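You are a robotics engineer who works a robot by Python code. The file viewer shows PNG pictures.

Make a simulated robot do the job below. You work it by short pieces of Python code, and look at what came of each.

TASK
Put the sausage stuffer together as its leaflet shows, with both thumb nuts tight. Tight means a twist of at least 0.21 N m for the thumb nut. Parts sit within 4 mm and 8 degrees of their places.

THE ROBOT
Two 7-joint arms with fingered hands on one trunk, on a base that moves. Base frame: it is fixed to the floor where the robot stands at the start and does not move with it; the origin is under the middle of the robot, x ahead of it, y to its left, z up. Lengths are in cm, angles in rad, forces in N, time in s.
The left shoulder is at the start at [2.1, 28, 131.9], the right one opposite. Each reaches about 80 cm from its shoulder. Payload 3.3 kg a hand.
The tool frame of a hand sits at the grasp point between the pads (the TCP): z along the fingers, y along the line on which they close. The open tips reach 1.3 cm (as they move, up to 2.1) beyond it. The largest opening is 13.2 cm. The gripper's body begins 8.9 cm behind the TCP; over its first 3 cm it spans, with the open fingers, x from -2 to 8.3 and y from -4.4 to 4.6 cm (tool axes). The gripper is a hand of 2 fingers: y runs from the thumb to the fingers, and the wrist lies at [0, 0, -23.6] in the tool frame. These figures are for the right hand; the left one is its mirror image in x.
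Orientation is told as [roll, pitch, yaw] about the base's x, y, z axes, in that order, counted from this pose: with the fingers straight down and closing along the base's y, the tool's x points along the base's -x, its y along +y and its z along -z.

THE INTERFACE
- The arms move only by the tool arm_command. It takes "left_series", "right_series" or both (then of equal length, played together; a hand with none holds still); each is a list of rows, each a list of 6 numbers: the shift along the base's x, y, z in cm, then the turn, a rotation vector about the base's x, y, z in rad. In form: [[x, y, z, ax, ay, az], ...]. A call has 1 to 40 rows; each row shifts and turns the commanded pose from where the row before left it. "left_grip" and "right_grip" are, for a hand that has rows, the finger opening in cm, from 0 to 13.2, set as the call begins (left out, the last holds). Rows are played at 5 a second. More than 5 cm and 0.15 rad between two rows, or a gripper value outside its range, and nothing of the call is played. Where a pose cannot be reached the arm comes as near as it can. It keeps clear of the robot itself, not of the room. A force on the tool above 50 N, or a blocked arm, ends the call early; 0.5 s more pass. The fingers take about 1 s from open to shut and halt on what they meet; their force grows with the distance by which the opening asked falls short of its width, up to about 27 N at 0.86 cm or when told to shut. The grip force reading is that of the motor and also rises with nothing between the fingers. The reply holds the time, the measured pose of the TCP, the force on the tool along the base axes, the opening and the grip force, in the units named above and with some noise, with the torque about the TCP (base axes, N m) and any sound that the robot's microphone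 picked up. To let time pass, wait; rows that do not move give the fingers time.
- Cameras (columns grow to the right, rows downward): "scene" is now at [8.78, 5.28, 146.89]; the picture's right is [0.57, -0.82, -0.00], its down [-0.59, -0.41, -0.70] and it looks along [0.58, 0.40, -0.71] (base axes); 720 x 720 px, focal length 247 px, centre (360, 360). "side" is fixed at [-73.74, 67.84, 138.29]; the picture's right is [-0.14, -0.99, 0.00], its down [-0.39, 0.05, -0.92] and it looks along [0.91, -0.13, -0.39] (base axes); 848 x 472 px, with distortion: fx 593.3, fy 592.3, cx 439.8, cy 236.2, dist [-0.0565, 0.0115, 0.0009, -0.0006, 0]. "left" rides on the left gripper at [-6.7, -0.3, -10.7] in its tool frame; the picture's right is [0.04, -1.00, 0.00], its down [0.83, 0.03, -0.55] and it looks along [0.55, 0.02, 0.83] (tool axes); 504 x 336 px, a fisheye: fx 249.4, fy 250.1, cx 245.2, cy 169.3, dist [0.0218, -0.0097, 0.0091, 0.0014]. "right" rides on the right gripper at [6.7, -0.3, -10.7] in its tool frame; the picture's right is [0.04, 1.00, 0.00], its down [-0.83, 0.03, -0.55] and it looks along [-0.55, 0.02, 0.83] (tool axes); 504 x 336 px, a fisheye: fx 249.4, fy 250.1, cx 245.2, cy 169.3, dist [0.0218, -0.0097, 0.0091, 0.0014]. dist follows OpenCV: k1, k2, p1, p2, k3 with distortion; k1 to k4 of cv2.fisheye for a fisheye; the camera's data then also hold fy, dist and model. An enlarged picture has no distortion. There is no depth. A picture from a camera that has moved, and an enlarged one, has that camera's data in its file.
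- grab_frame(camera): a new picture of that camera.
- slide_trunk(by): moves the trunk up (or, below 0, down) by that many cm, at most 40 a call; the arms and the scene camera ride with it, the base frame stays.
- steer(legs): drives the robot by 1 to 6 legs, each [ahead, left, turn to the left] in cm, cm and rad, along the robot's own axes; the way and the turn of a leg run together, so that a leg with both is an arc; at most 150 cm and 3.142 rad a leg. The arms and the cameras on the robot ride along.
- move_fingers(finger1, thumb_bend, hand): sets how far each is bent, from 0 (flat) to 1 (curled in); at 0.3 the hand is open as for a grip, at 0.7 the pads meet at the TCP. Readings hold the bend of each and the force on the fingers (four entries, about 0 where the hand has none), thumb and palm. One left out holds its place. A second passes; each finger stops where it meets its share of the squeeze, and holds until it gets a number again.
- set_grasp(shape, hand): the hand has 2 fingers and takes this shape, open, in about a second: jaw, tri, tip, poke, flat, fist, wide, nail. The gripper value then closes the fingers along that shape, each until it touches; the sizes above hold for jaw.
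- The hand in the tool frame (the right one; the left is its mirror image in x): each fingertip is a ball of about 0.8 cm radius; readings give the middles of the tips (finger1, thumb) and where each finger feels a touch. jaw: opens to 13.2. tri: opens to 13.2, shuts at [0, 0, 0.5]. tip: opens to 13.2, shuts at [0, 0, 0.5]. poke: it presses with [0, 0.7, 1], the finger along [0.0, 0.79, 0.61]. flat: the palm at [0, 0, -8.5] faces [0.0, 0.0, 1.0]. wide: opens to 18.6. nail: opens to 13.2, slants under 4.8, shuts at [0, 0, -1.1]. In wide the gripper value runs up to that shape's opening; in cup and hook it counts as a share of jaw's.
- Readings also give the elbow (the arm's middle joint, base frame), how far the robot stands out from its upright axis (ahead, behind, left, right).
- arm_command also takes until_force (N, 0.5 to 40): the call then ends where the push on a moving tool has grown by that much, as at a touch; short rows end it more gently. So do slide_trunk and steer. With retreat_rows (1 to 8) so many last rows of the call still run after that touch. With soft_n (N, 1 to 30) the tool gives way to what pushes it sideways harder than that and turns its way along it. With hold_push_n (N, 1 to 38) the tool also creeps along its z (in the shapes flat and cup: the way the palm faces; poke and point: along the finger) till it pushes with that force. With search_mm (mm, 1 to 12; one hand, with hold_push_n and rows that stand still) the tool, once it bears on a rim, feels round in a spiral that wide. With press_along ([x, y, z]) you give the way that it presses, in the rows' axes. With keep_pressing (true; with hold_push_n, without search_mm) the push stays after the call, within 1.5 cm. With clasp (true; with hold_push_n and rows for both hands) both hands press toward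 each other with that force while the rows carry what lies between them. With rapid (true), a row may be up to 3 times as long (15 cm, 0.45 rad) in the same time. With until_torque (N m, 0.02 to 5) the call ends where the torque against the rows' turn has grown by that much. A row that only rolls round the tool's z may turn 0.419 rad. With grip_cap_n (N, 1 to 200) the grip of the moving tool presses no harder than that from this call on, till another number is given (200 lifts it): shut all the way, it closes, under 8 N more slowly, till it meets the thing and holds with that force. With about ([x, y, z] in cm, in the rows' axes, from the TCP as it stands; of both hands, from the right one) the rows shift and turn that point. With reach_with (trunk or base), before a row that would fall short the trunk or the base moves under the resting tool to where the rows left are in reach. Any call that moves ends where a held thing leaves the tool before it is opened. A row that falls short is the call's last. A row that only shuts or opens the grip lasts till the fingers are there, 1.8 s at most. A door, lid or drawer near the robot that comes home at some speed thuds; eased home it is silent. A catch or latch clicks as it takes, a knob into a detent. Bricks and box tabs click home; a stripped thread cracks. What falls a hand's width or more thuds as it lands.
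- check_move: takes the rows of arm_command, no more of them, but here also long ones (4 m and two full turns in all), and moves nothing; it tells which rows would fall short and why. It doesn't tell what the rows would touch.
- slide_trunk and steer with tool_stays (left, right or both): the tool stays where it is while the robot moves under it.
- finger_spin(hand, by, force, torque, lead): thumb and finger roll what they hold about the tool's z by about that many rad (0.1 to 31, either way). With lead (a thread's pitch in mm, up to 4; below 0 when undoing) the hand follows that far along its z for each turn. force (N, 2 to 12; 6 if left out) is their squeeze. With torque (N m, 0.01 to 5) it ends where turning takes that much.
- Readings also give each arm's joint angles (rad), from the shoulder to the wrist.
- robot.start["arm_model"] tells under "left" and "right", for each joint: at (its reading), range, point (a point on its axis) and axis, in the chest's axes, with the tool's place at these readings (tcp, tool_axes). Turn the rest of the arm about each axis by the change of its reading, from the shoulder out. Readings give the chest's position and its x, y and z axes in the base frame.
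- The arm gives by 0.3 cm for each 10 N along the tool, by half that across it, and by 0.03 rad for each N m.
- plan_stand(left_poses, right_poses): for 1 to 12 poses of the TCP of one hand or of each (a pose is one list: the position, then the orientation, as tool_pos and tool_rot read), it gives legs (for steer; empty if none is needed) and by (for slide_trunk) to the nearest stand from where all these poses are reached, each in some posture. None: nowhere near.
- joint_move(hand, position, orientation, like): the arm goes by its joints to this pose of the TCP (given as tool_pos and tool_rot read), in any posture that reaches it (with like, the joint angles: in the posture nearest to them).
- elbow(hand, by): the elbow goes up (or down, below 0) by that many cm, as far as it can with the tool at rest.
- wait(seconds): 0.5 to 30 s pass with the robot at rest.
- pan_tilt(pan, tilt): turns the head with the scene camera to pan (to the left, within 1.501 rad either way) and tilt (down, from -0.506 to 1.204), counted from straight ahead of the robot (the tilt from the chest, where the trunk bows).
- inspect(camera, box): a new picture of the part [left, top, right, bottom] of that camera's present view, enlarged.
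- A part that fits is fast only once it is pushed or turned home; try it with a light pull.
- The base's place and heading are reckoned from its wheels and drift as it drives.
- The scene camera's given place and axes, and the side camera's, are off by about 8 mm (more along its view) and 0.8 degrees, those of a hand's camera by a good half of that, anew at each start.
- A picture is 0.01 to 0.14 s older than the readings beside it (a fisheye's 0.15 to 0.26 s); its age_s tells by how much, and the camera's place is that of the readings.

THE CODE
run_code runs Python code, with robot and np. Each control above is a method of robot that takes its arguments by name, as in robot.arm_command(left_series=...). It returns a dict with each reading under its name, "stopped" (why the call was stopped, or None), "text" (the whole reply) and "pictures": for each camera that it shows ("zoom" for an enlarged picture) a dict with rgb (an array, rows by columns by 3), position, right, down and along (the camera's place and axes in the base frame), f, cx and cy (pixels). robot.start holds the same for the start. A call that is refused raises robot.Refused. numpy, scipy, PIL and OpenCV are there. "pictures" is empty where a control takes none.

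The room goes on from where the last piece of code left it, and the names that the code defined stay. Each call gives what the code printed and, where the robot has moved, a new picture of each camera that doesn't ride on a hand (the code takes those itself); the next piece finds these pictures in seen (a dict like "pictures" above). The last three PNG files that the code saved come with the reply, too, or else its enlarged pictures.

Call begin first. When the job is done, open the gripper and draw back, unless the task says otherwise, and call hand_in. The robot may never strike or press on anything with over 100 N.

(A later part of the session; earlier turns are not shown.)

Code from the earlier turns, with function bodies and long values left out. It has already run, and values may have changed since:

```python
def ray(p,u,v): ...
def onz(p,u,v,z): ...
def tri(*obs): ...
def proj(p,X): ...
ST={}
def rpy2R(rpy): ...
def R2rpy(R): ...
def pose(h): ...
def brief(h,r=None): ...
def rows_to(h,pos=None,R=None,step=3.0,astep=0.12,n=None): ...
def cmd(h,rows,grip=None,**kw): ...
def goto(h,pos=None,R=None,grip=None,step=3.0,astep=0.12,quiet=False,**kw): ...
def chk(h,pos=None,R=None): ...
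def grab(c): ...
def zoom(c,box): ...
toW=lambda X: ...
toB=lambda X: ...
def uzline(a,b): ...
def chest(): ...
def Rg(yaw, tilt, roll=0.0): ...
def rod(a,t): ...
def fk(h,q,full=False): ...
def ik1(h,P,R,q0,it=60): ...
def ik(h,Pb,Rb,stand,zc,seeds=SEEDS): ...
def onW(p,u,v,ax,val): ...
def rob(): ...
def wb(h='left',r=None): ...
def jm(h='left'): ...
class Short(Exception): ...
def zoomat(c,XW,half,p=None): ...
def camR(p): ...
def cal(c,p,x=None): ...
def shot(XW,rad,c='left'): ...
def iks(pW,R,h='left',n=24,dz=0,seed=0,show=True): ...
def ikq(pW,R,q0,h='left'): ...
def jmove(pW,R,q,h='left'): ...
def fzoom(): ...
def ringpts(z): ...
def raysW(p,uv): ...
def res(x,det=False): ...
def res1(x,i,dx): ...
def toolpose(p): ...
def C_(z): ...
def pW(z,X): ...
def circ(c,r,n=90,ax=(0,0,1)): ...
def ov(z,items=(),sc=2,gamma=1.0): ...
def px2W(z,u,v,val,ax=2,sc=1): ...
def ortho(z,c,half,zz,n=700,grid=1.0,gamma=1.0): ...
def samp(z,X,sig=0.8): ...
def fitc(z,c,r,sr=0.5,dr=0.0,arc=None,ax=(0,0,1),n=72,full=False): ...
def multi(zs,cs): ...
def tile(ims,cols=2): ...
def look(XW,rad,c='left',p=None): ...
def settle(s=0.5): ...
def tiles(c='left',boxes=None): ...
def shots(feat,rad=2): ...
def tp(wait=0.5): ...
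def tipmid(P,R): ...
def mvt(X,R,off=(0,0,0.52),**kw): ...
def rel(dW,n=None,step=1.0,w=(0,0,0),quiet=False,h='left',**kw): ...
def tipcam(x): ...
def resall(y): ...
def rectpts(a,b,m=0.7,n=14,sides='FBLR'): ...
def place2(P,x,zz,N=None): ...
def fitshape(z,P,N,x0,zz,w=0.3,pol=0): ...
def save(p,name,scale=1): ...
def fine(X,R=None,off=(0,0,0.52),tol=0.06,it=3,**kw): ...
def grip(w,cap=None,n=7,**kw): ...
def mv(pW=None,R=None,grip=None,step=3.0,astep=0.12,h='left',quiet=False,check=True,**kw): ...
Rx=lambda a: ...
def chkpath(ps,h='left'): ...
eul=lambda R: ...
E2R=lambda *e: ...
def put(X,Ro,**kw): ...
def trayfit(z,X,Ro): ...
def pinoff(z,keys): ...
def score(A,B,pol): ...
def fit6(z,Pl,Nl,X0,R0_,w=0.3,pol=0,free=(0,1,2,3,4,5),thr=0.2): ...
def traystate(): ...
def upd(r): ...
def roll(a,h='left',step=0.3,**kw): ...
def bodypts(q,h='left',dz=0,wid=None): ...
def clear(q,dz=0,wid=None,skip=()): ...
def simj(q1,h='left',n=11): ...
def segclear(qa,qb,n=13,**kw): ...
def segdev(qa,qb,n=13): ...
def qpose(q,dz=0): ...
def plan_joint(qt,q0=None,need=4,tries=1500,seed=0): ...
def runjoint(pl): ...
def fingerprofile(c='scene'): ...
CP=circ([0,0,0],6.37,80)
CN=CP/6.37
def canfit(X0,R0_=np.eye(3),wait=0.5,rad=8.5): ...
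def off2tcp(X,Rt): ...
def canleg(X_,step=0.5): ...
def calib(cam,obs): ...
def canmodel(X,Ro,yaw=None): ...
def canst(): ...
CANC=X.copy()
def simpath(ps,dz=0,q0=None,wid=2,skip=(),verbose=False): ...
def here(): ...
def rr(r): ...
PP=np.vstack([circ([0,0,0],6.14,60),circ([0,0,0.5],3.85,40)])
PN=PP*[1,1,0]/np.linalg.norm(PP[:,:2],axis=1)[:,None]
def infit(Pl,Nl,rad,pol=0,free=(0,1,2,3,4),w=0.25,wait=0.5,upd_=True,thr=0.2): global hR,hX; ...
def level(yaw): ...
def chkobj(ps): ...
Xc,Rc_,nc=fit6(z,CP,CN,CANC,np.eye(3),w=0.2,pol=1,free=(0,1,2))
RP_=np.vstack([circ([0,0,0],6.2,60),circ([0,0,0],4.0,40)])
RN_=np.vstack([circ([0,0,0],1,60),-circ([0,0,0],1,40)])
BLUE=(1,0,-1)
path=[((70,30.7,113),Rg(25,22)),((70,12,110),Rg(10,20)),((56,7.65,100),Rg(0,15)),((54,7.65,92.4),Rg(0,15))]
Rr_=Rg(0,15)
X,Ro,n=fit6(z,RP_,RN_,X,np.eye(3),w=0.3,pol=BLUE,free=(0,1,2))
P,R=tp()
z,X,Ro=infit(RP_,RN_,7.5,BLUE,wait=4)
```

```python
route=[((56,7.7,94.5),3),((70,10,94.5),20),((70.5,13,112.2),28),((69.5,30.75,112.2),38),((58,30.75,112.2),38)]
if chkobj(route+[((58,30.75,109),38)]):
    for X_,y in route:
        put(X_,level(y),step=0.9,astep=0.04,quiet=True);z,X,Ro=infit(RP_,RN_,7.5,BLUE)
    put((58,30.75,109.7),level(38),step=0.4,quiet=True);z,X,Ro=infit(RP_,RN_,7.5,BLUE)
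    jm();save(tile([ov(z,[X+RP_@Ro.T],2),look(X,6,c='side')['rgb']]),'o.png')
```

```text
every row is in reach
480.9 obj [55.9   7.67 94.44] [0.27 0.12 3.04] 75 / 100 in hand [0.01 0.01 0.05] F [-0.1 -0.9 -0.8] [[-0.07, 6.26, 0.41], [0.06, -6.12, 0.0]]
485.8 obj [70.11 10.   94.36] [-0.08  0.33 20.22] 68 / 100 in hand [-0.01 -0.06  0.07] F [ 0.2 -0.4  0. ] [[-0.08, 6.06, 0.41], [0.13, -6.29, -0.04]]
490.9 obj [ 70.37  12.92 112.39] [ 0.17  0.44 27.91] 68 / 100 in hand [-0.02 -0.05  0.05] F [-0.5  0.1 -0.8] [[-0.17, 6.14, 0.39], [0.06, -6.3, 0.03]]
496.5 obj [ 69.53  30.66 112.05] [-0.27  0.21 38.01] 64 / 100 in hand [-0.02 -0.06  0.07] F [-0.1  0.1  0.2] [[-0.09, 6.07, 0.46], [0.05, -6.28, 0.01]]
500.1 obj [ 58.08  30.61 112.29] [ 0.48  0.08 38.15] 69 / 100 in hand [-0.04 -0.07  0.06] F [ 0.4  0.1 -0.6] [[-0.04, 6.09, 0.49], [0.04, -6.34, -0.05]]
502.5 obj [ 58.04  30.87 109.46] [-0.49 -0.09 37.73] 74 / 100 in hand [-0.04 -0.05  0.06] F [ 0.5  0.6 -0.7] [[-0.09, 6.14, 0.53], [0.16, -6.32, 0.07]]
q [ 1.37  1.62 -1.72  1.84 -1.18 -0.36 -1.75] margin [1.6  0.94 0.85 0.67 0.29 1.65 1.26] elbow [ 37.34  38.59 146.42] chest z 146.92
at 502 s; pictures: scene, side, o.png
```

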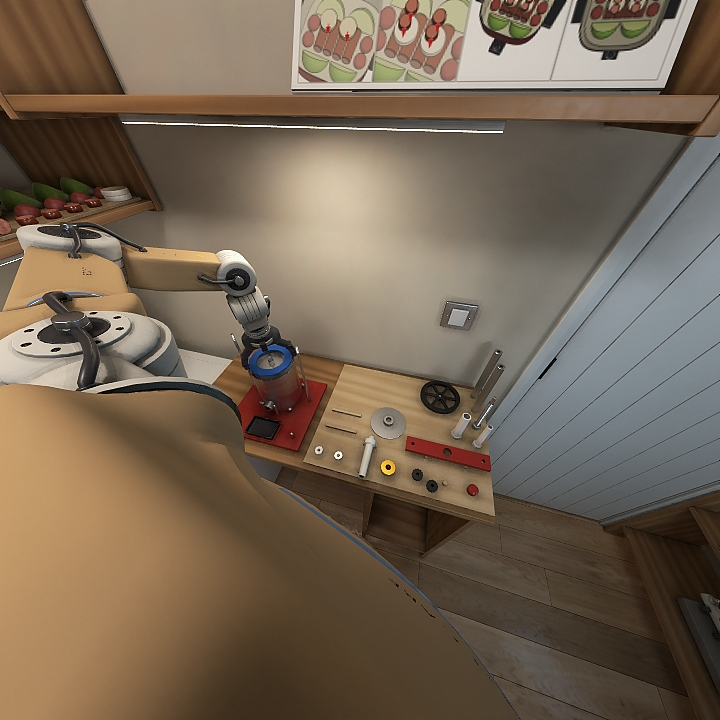

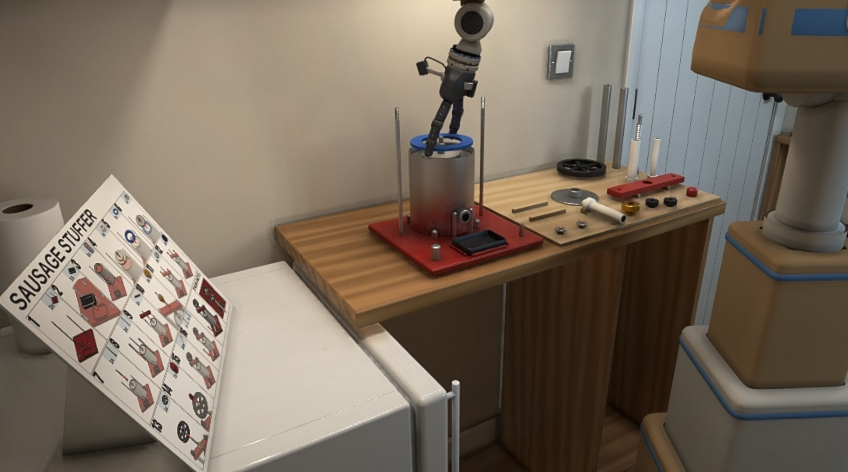

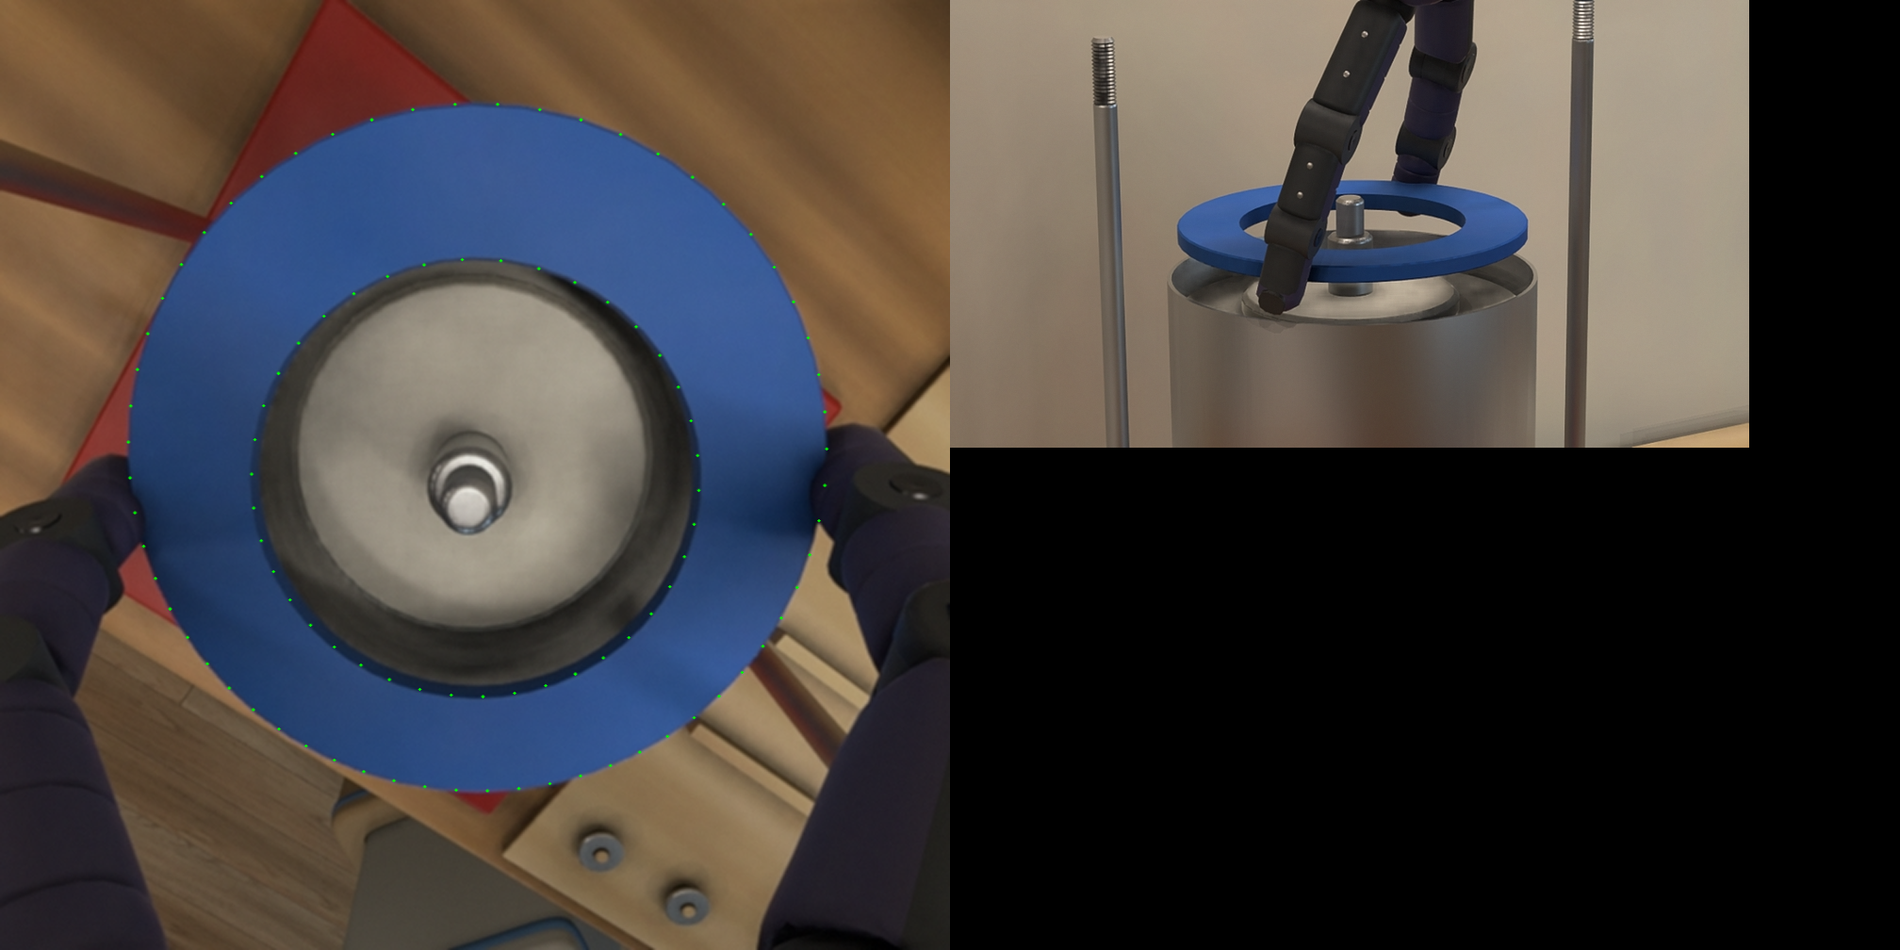

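```python
def hubfit(z):
    a=fitc(z,(58.03,30.78,107.0),3.7,sr=0.3,dr=0.12);b=fitc(z,(58.03,30.78,110.45),0.35,sr=0.3,dr=0.04);print('hub',a,'stud',b);return a,b
a,b=hubfit(z)
r=rel((0,0,-0.9),step=0.12,until_force=1.5);z,X,Ro=infit(RP_,RN_,7.5,BLUE);a,b=hubfit(z)
zc=look(X,8,c='scene');zs=look(X,6,c='side')
Xc,_,nc=fit6(zc,circ([0,0,0],6.55,60),circ([0,0,0],1,60),CANC,np.eye(3),w=0.25,free=(0,1));Xr,_,nr=fit6(zc,RP_,RN_,X,Ro,w=0.25,pol=BLUE,free=(0,1));print('head cam: can',Xc,nc,'ring',Xr,nr)
save(tile([ov(z,[X+RP_@Ro.T,circ(*a[:2]),circ(*b[:2],20)],1),zs['rgb'],ov(zc,[circ(Xc,6.55),Xr+RP_@Ro.T],2)[400:1040,400:1040]],3),'o.png')
```

```text
hub (array([ 58.03,  30.98, 107.  ]), 3.686, 70) stud (array([ 58.08,  31.  , 110.45]), 0.339, 69)
t 504.6 W [ 57.91  30.87 109.02] roll,tilt,yaw [ 0.06 16.04 37.64] F [0.3 1.  0.6] M [ 0.07  0.06 -0.02] w 11.97 gf 8.1 stop: stopped in row 8 (left hand): the force on the tool changed by as much as was asked; the commanded pose now lies on the row's line, as far along as the tool got
505.1 obj [ 58.08  30.68 108.92] [-0.12 -0.03 37.63] 81 / 100 in hand [-0.03 -0.07  0.07] F [0.2 0.2 1.4] [[-0.13, 6.26, 0.68], [0.12, -6.28, -0.01]]
hub (array([ 58.1 ,  30.75, 107.  ]), 3.69, 69) stud (array([ 58.15,  30.8 , 110.45]), 0.337, 68)
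head cam: can [ 57.83  30.67 107.79] 30 ring [ 58.07  30.84 108.92] 58
at 505 s; pictures: scene, side, o.png
```

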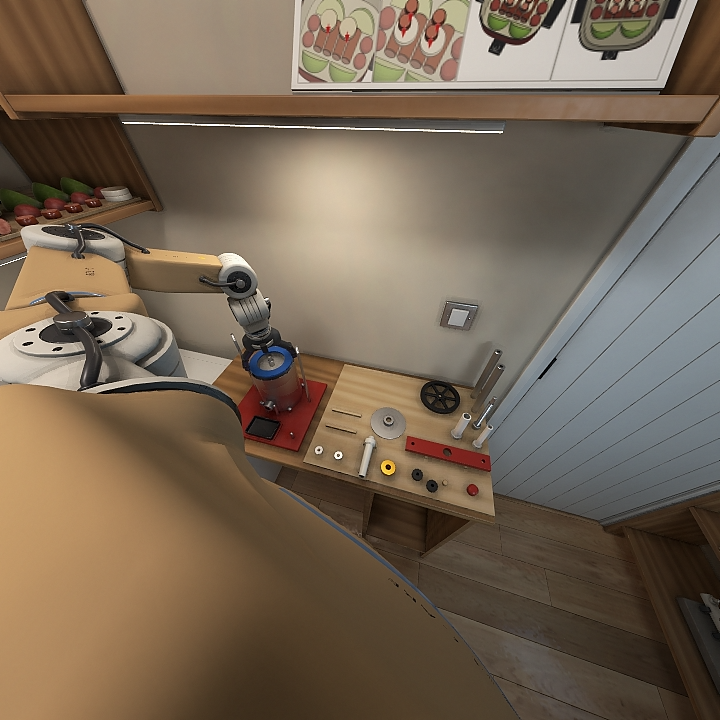

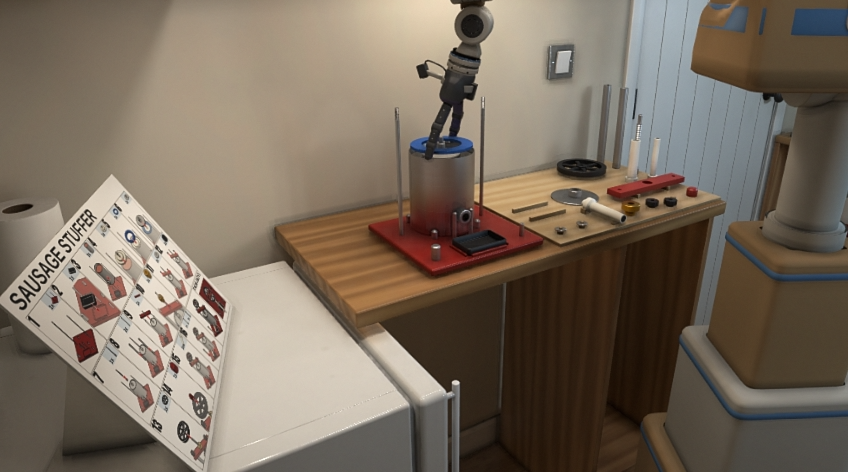

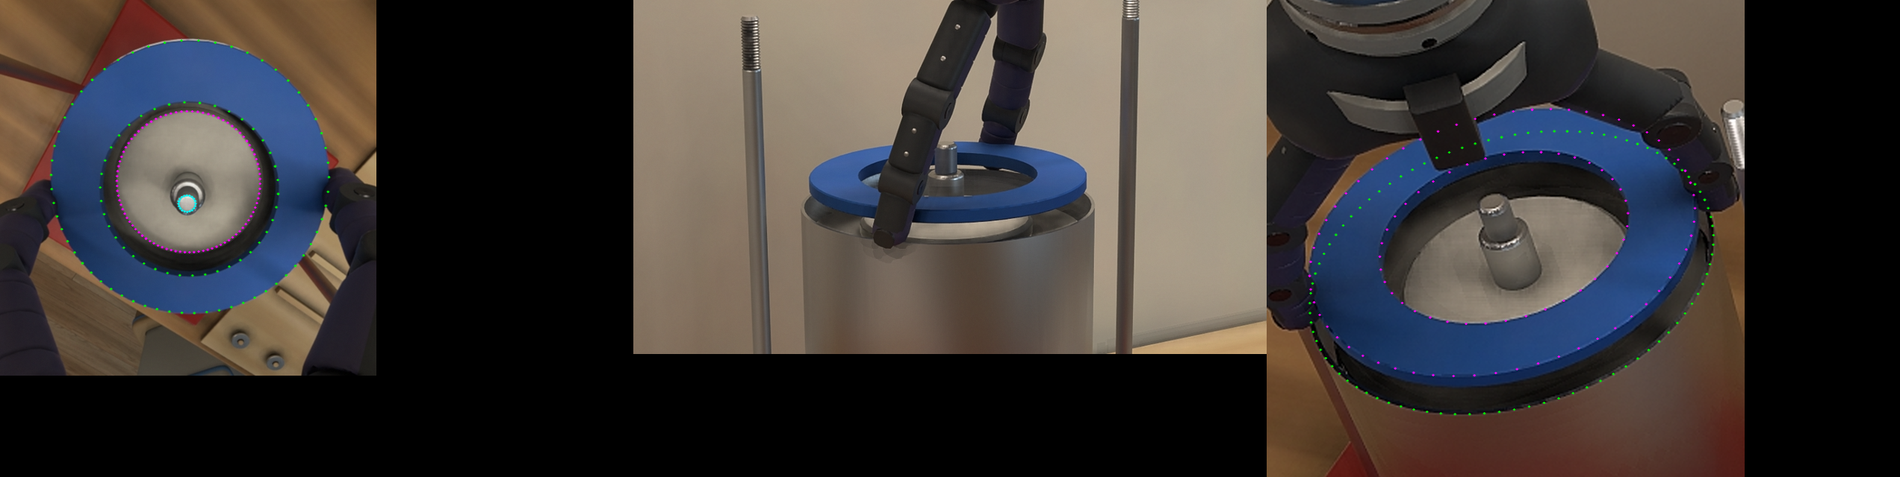

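```python
r=grip(13.0,n=5);rr(r)
rel((0,0,3),step=0.7)
P,R=tp();z=look((58,30.75,107),7.5);X,Ro,n=fit6(z,RP_,RN_,(58.05,30.75,107.0),np.eye(3),w=0.4,pol=BLUE,free=(0,1,2,3,4));print(X,eul(Ro),n);a,b=hubfit(z)
zc=look(X,8,c='scene');zs=look(X,6,c='side')
save(tile([ov(z,[X+RP_@Ro.T],1),zs['rgb'][:,170:674],ov(zc,[],2)[468:972,468:972]],3),'o.png',1.25)
```

```text
t 506.9 W [ 57.94  30.87 109.  ] roll,tilt,yaw [-0.17 15.93 37.87] F [-0.8  0.4  0.3] M [-0.03 -0.02  0.02] w 13.03 gf 0.0 stop: None
  fingers [0.1, 0.1, 0.0, 0.0, 0.0, 0.0] [[0.03, 7.34, 0.61], [0.02, -7.39, 0.5]]
t 508.4 W [ 57.93  30.82 112.05] roll,tilt,yaw [-0.17 15.81 37.87] F [ 0.7 -0.7  0.5] M [ 0.02 -0.04  0.  ] w 13.03 gf 0.0 stop: None
[ 58.04  31.02 106.82] [-3.03  2.31 -0.06] 76
hub (array([ 58.  ,  30.83, 107.  ]), 3.763, 48) stud (array([ 58.09,  30.9 , 110.45]), 0.339, 60)
at 509 s; pictures: scene, side, o.png
```

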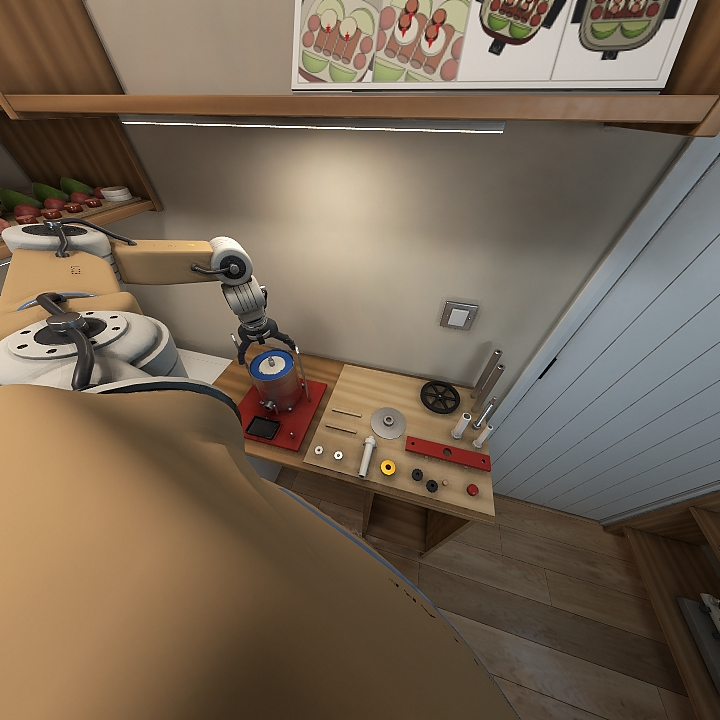

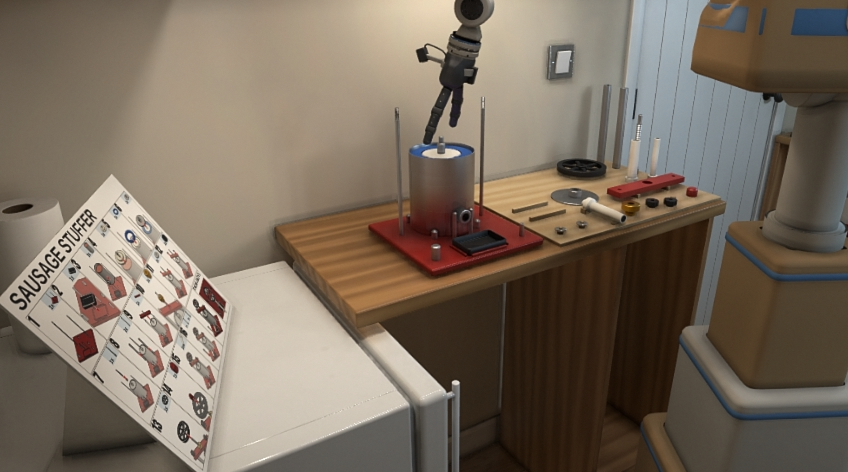

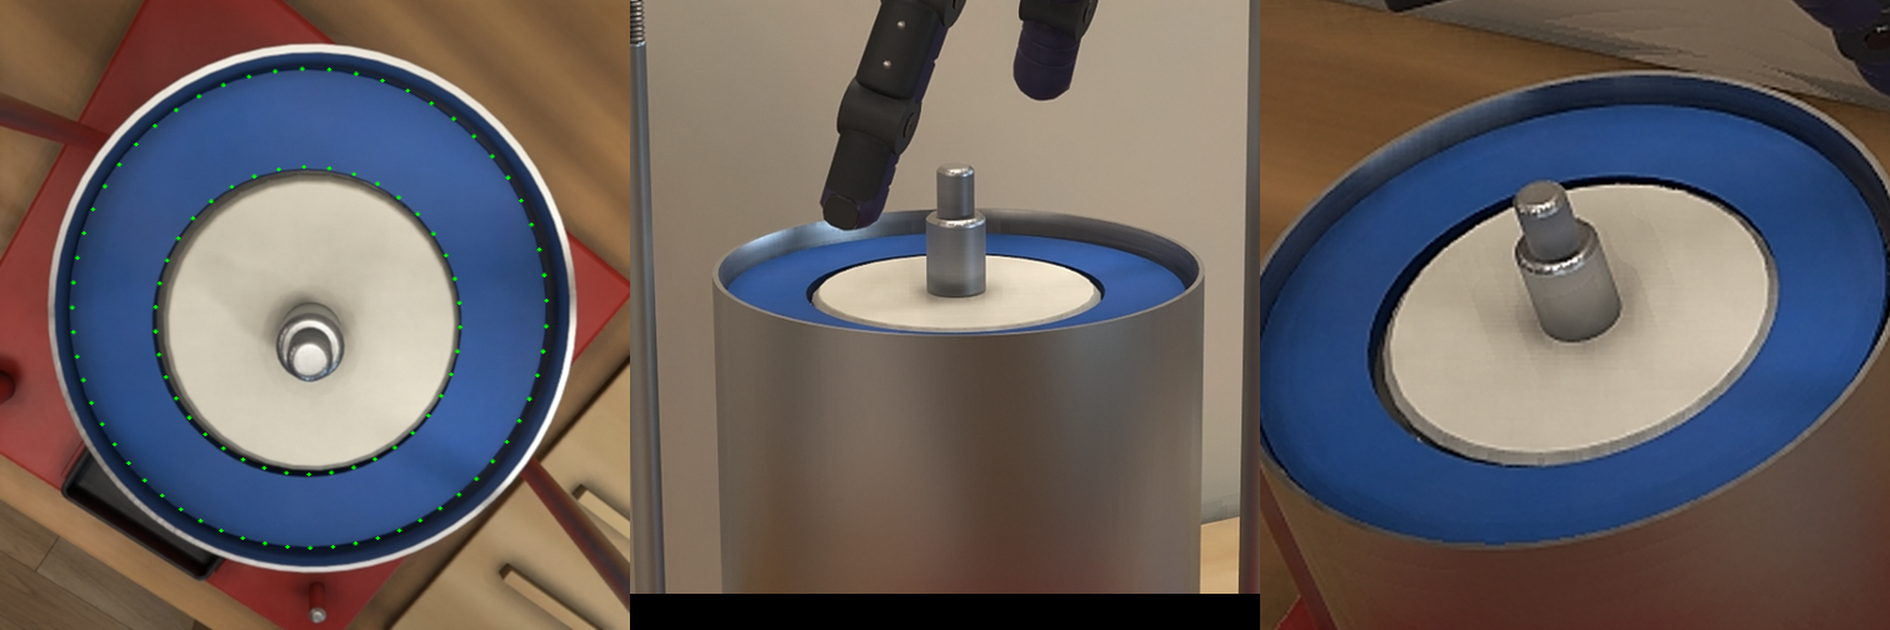

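```python
path=[((70,30.7,113),Rg(25,18)),((70,12,110),Rg(10,18)),((58,-4,102),Rg(-10,15)),((57,-6.4,93),Rg(-10,5))]
if chkpath(path):
    mv(*path[0],quiet=True,grip=6);mv(*path[1],quiet=True);mv((62,2,100),Rg(0,18));settle();ga=look((57.1,-6.4,92),7)
    mv((55.5,-6.4,98),Rg(-10,22));jm();settle();p=grab('left');gb=look((57.1,-6.4,92),7,p=p);gc=look((57.1,-6.4,92.6),2.5,p=p)
    for nm,c0,r0,dr in (('disc',(57.1,-6.4,91.2),5.8,0.15),('hole',(57.1,-6.4,92.6),0.88,0.08),('hub',(57.1,-6.4,92.6),1.65,0.15)):
        cs=[fitc(z,c0,r0,sr=0.5,dr=dr) for z in(ga,gb)];print(nm,cs,multi([ga,gb],[c_[0] for c_ in cs]))
    c0=cs[1][0];zs=look(c0,3,c='side')
    save(tile([ov(ga,[],1),ortho(gc,c0,2.2,92.6,504,0.5),ov(zs,[circ(np.r_[c0[:2],zz],1.65,30) for zz in(91.2,92.6)],1)[:,170:674]],3),'o.png',1.25)
```

```text
every row is in reach
t 514.6 W [ 62.13   1.49 100.07] roll,tilt,yaw [ 0.11 17.82 -0.23] F [ 0.9 -0.3  0. ] M [-0.   -0.01 -0.02] w 6.04 gf 0.1 stop: None
t 516.3 W [55.29 -6.28 98.1 ] roll,tilt,yaw [-0.34 22.23 -9.8 ] F [ 0.3  0.3 -0.9] M [ 0.01 -0.01  0.  ] w 6.04 gf 0.2 stop: None
q [ 1.11  0.61 -1.73  1.62 -1.02 -0.77 -1.89] margin [1.86 1.01 0.84 0.9  0.45 1.24 1.11] elbow [ 48.11  15.2  135.09] chest z 146.82
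disc [(array([57.11, -6.17, 91.2 ]), 5.594, 48), (array([56.9 , -6.32, 91.2 ]), 5.582, 64)] (array([56.92, -6.32, 90.73]), array([0.02, 0.02]))
hole [(array([56.95, -6.22, 92.6 ]), 0.81, 28), (array([56.92, -6.31, 92.6 ]), 0.852, 72)] (array([56.91, -6.29, 92.45]), array([0.02, 0.02]))
hub [(array([57.  , -6.25, 92.6 ]), 1.525, 29), (array([56.91, -6.32, 92.6 ]), 1.528, 61)] (array([56.92, -6.32, 92.41]), array([0.01, 0.01]))
at 517 s; pictures: scene, side, o.png
```

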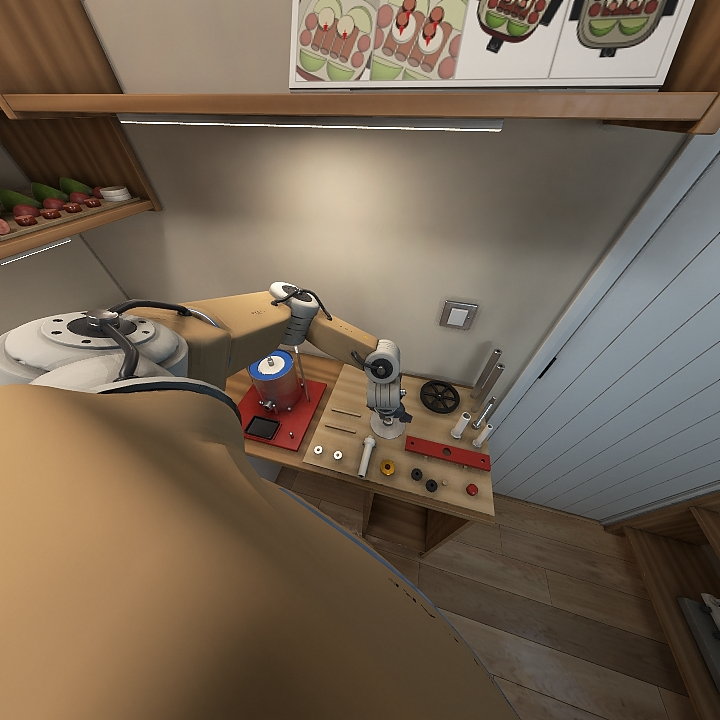

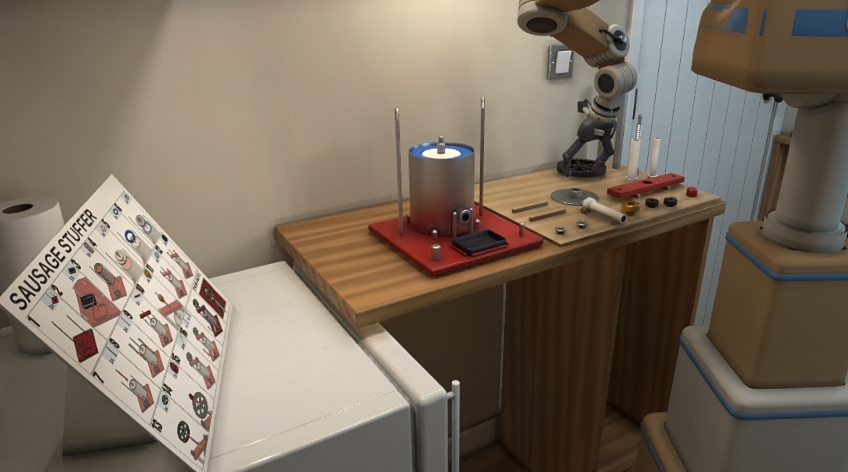

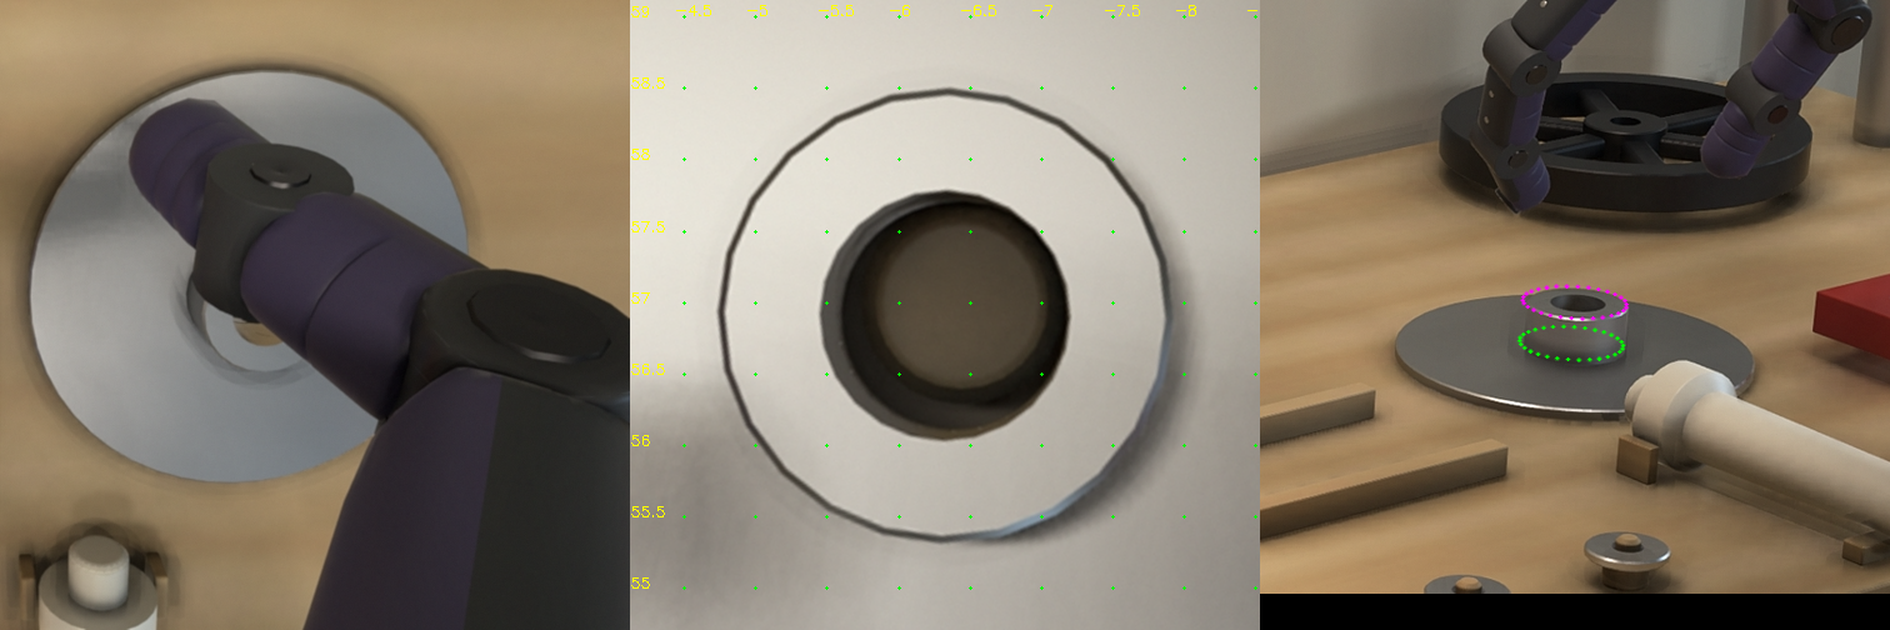

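```python
GP=np.vstack([circ([0,0,-1.45],5.6,60),circ([0,0,0],0.865,30)]);GN=np.vstack([circ([0,0,0],1,60),-circ([0,0,0],1,30)])
Rq=Rg(-5,8)
mvt((56.92,-6.32,95),Rq,grip=4.6,step=1);P,R=fine((56.92,-6.32,93.6),Rq)
z=look((56.92,-6.32,92),7);X,Ro,n=fit6(z,GP,GN,(56.92,-6.32,92.6),np.eye(3),w=0.3,free=(0,1));print(X,n,P+R@[0,0,0.52])
rel(np.r_[X[:2],91.9]-(P+R@[0,0,0.52]),step=0.15,until_force=1.5)
P,R=tp();z=look(X,7);X,Ro,n=fit6(z,GP,GN,X,np.eye(3),w=0.3,free=(0,1));print(X,n,P+R@[0,0,0.52],ST['left_finger forces'])
d=X-(P+R@[0,0,0.52]);rel((d[0],d[1],0.05),quiet=True)
grip(0,12,n=9);print(ST.get('left_touch'))
P,R=tp();z=look(X,7);X,Ro,n=fit6(z,GP,GN,X,np.eye(3),w=0.3,free=(0,1));hX=R.T@(X-P);hR=R.T@Ro;print(X,n,hX)
rel((0,0,0.8),step=0.2)
z,X,Ro=infit(GP,GN,7);z,X,Ro=infit(GP,GN,7,wait=4)
save(tile([ov(z,[X+GP@Ro.T],1),look(X,6,c='side')['rgb']]),'o.png')
```

```text
t 518.5 W [56.98 -6.27 95.54] roll,tilt,yaw [ 0.23  8.25 -5.1 ] F [ 0.  -0.4 -1. ] M [ 0.03  0.01 -0.02] w 4.67 gf 0.1 stop: None
[57.01 -6.23 92.6 ] 53 [56.98 -6.34 93.59]
t 525.2 W [56.88 -6.27 92.73] roll,tilt,yaw [ 0.11  7.79 -4.87] F [ 0.5 -0.3  1.4] M [0.04 0.   0.01] w 4.7 gf 0.1 stop: stopped in row 11 (left hand): the force on the tool changed by as much as was asked; the commanded pose now lies on the row's line, as far along as the tool got
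[57.14 -6.33 92.6 ] 71 [57.04 -6.35 92.19] [1.4, 0.0, 0.0, 0.0, 0.0, 0.1]
t 528.9 W [56.88 -6.16 92.65] roll,tilt,yaw [ 0.    7.79 -4.87] F [ 0.3 -0.6  0.6] M [0. 0. 0.] w 2.65 gf 12.2 stop: None
  fingers [10.2, 0.0, 0.0, 0.0, 10.8, 0.0] [[-0.05, 2.1, 0.53], [-0.03, -2.09, 0.53]]
[[0.12, 1.56, 0.47], [-0.12, -1.58, 0.59]]
[57.07 -6.28 92.6 ] 78 [-0.11 -0.01  0.12]
t 530.5 W [56.96 -6.27 93.34] roll,tilt,yaw [ 0.    7.79 -4.87] F [ 0.7 -0.2 -2.4] M [0.02 0.02 0.  ] w 2.65 gf 11.9 stop: None
531.0 obj [56.96 -6.27 93.27] [-0.04 -0.7  -0.01] 81 / 90 in hand [-0.09  0.    0.08] F [ 0.2  0.7 -1.9] [[0.11, 1.64, 0.46], [-0.09, -1.56, 0.5]]
535.0 obj [56.96 -6.29 93.28] [-0.09 -0.69 -0.01] 81 / 90 in hand [-0.09  0.    0.08] F [-0.3  0.6 -0.9] [[0.14, 1.65, 0.61], [-0.14, -1.63, 0.49]]
at 535 s; pictures: scene, side, o.png
```

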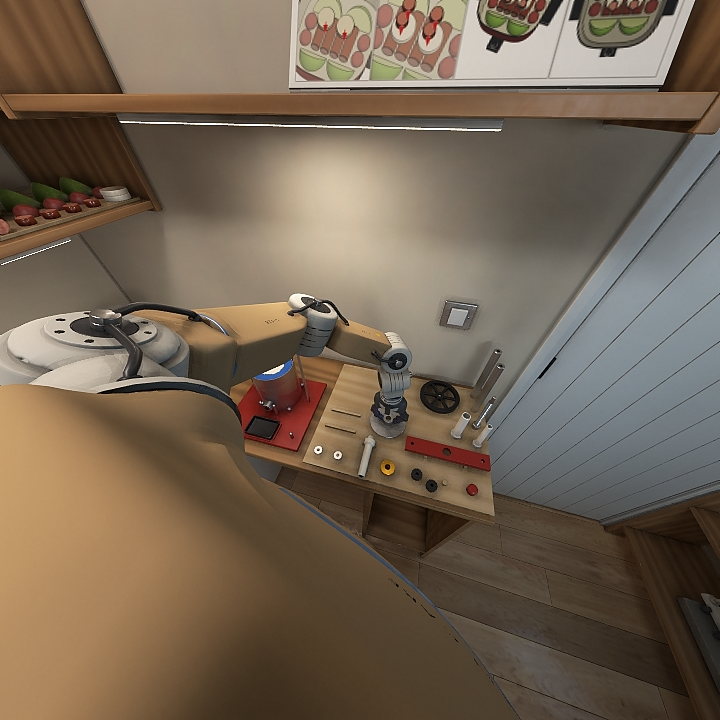

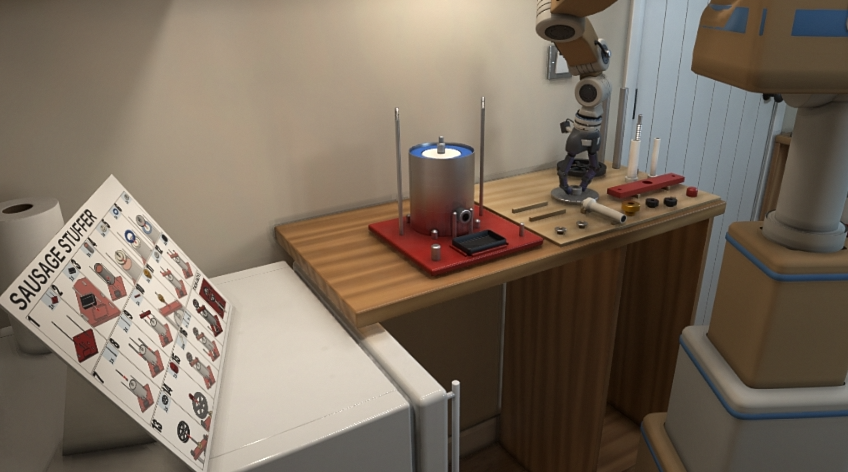

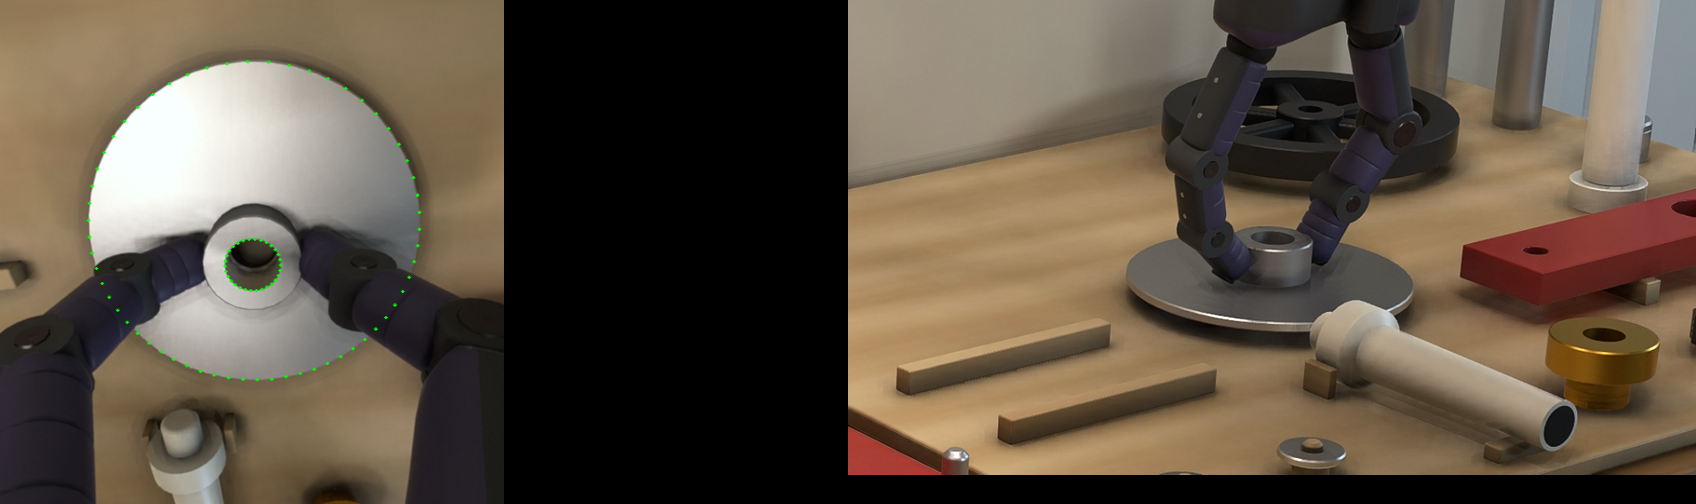

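```python
route=[((57,-6.3,96),-5),((69,8,96),10),((70,13,113),20),((69.5,30.8,113),30),((58.05,30.85,113),30)]
if chkobj(route+[((58.05,30.85,108.5),30)]):
    for X_,y in route:
        put(X_,level(y),step=0.9,astep=0.04,quiet=True);z,X,Ro=infit(GP,GN,7)
    jm();zs=look((58,30.8,111),4,c='side');zc=look((58,30.8,111),8,c='scene')
    STUD=np.array([58.07,30.85,110.45])
    it=lambda:[X+GP@Ro.T,circ(STUD,0.35,16)]
    save(tile([ov(z,it(),1),ov(zs,it(),1)[:,170:674],ov(zc,it(),2)[468:972,468:972]],3),'o.png',1.25)
```

```text
every row is in reach
536.7 obj [56.84 -6.21 96.1 ] [-0.07 -0.16 -0.5 ] 80 / 90 in hand [-0.08  0.    0.09] F [ 1.1 -0.4 -2. ] [[0.06, 1.55, 0.46], [-0.13, -1.61, 0.5]]
542.6 obj [69.27  8.11 96.23] [ 0.28  0.22 14.6 ] 80 / 90 in hand [-0.09 -0.01  0.1 ] F [-0.9  0.6 -1.4] [[0.1, 1.51, 0.5], [-0.06, -1.62, 0.52]]
548.3 obj [ 70.2   12.99 112.76] [-0.02  0.37 25.  ] 79 / 90 in hand [-0.09 -0.    0.11] F [-0.2 -0.  -0.9] [[0.13, 1.47, 0.47], [-0.08, -1.75, 0.5]]
553.3 obj [ 69.3   30.72 113.08] [-0.32 -0.02 34.54] 80 / 90 in hand [-0.1  -0.01  0.1 ] F [-0.4 -0.7 -1.4] [[0.05, 1.57, 0.5], [-0.07, -1.62, 0.46]]
556.9 obj [ 58.25  30.69 113.14] [ 0.12  0.18 35.01] 77 / 90 in hand [-0.1  -0.01  0.1 ] F [-0.7 -0.3 -0.2] [[0.08, 1.47, 0.51], [-0.12, -1.54, 0.5]]
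q [ 1.61  1.63 -1.75  1.71 -1.37 -0.13 -2.  ] margin [1.36 0.93 0.81 0.81 0.09 1.87 1.  ] elbow [ 37.33  38.76 146.73] chest z 147.14
at 557 s; pictures: scene, side, o.png
```

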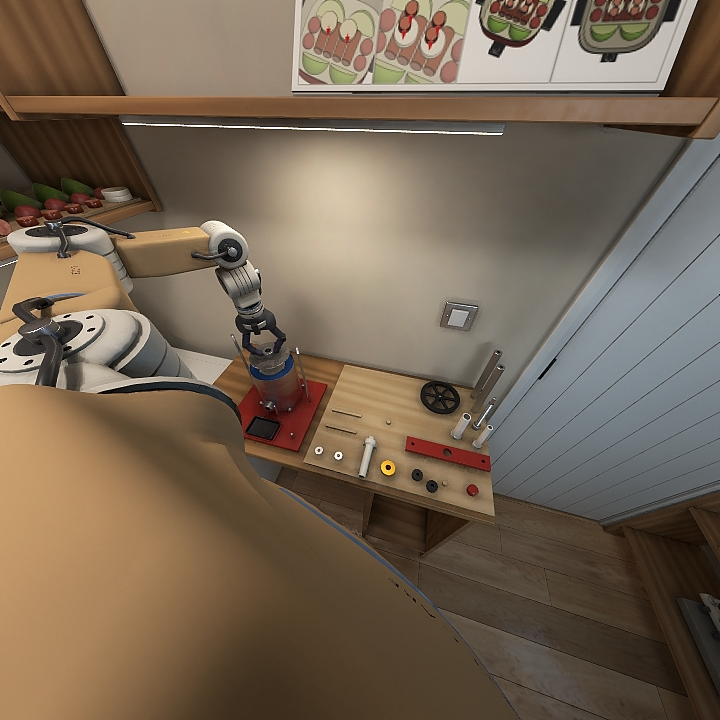

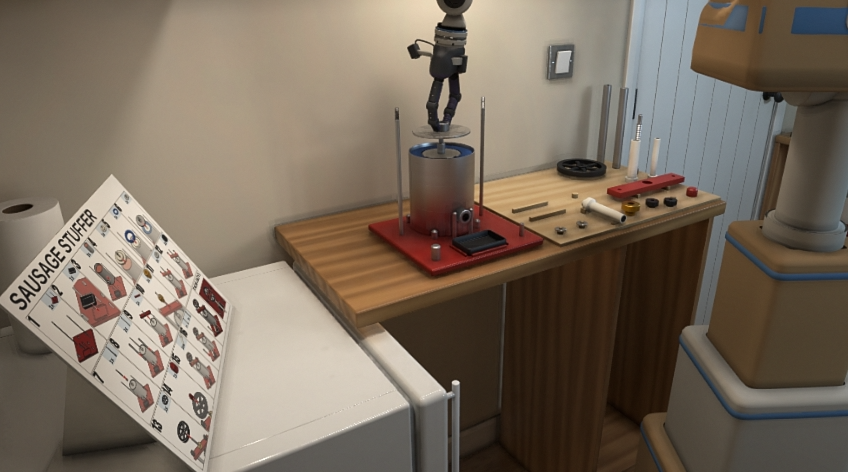

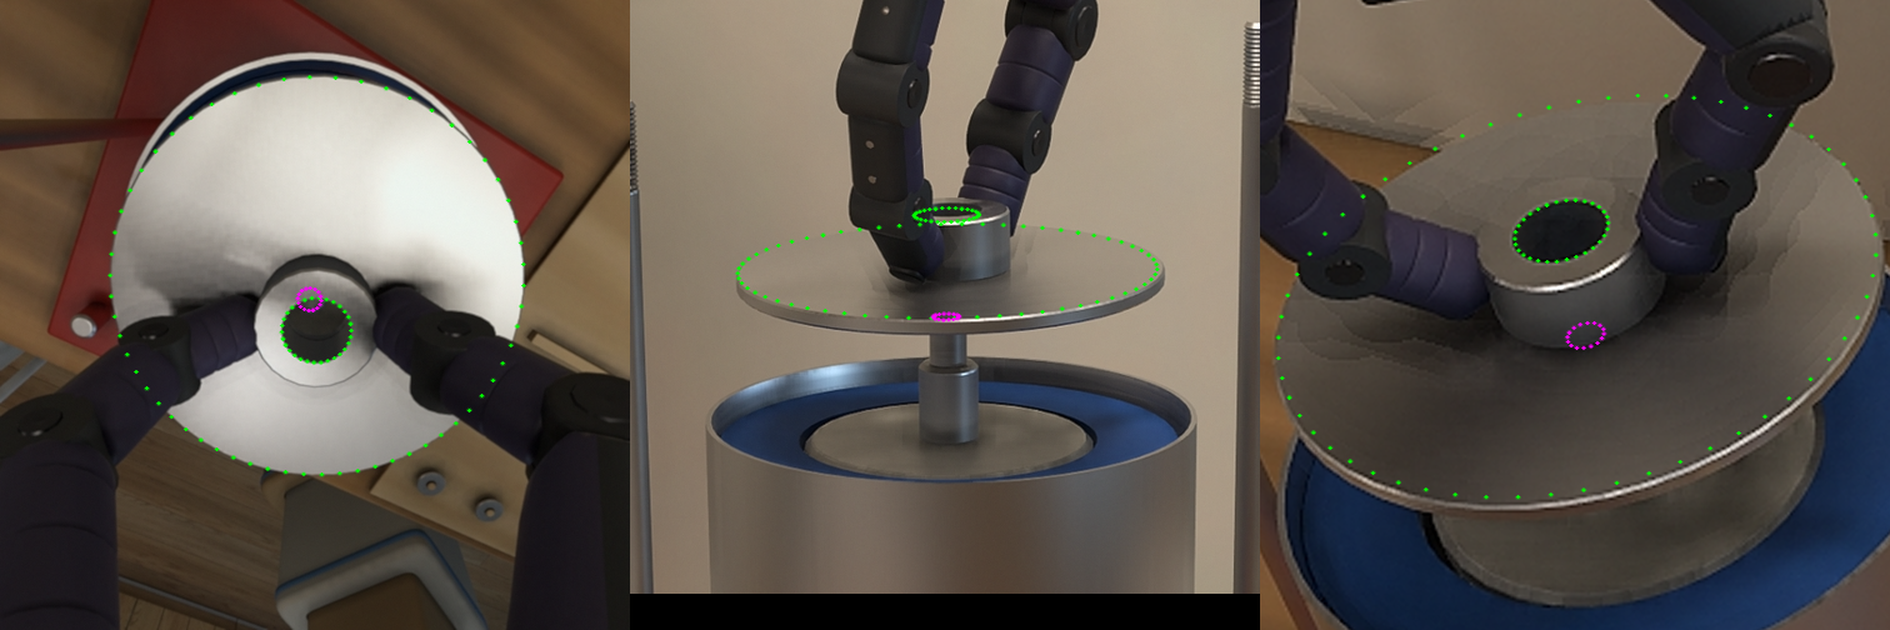

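```python
r=rel((-0.17,0.15,-2.3),step=0.2,until_force=1.5,quiet=True);z,X,Ro=infit(GP,GN,7)
zz=look(X,2);b=fitc(zz,STUD,0.34,sr=0.3,dr=0.02);h_=fitc(zz,X,0.865,sr=0.15);print('stud',b,'hole',h_)
save(ov(zz,[circ(*b[:2],24),circ(*h_[:2],40)],2,0.7),'o.png',0.7)
```

```text
560.3 obj [ 57.9   30.85 110.78] [-0.24 -0.85 35.03] 79 / 90 in hand [-0.1  -0.01  0.08] F [ 0.8 -0.1 -1. ] [[0.13, 1.48, 0.46], [-0.16, -1.46, 0.51]]
stud (array([ 57.99,  30.96, 110.45]), 0.341, 44) hole (array([ 57.9 ,  30.84, 110.78]), 0.865, 65)
at 560 s; pictures: scene, side, o.png
```

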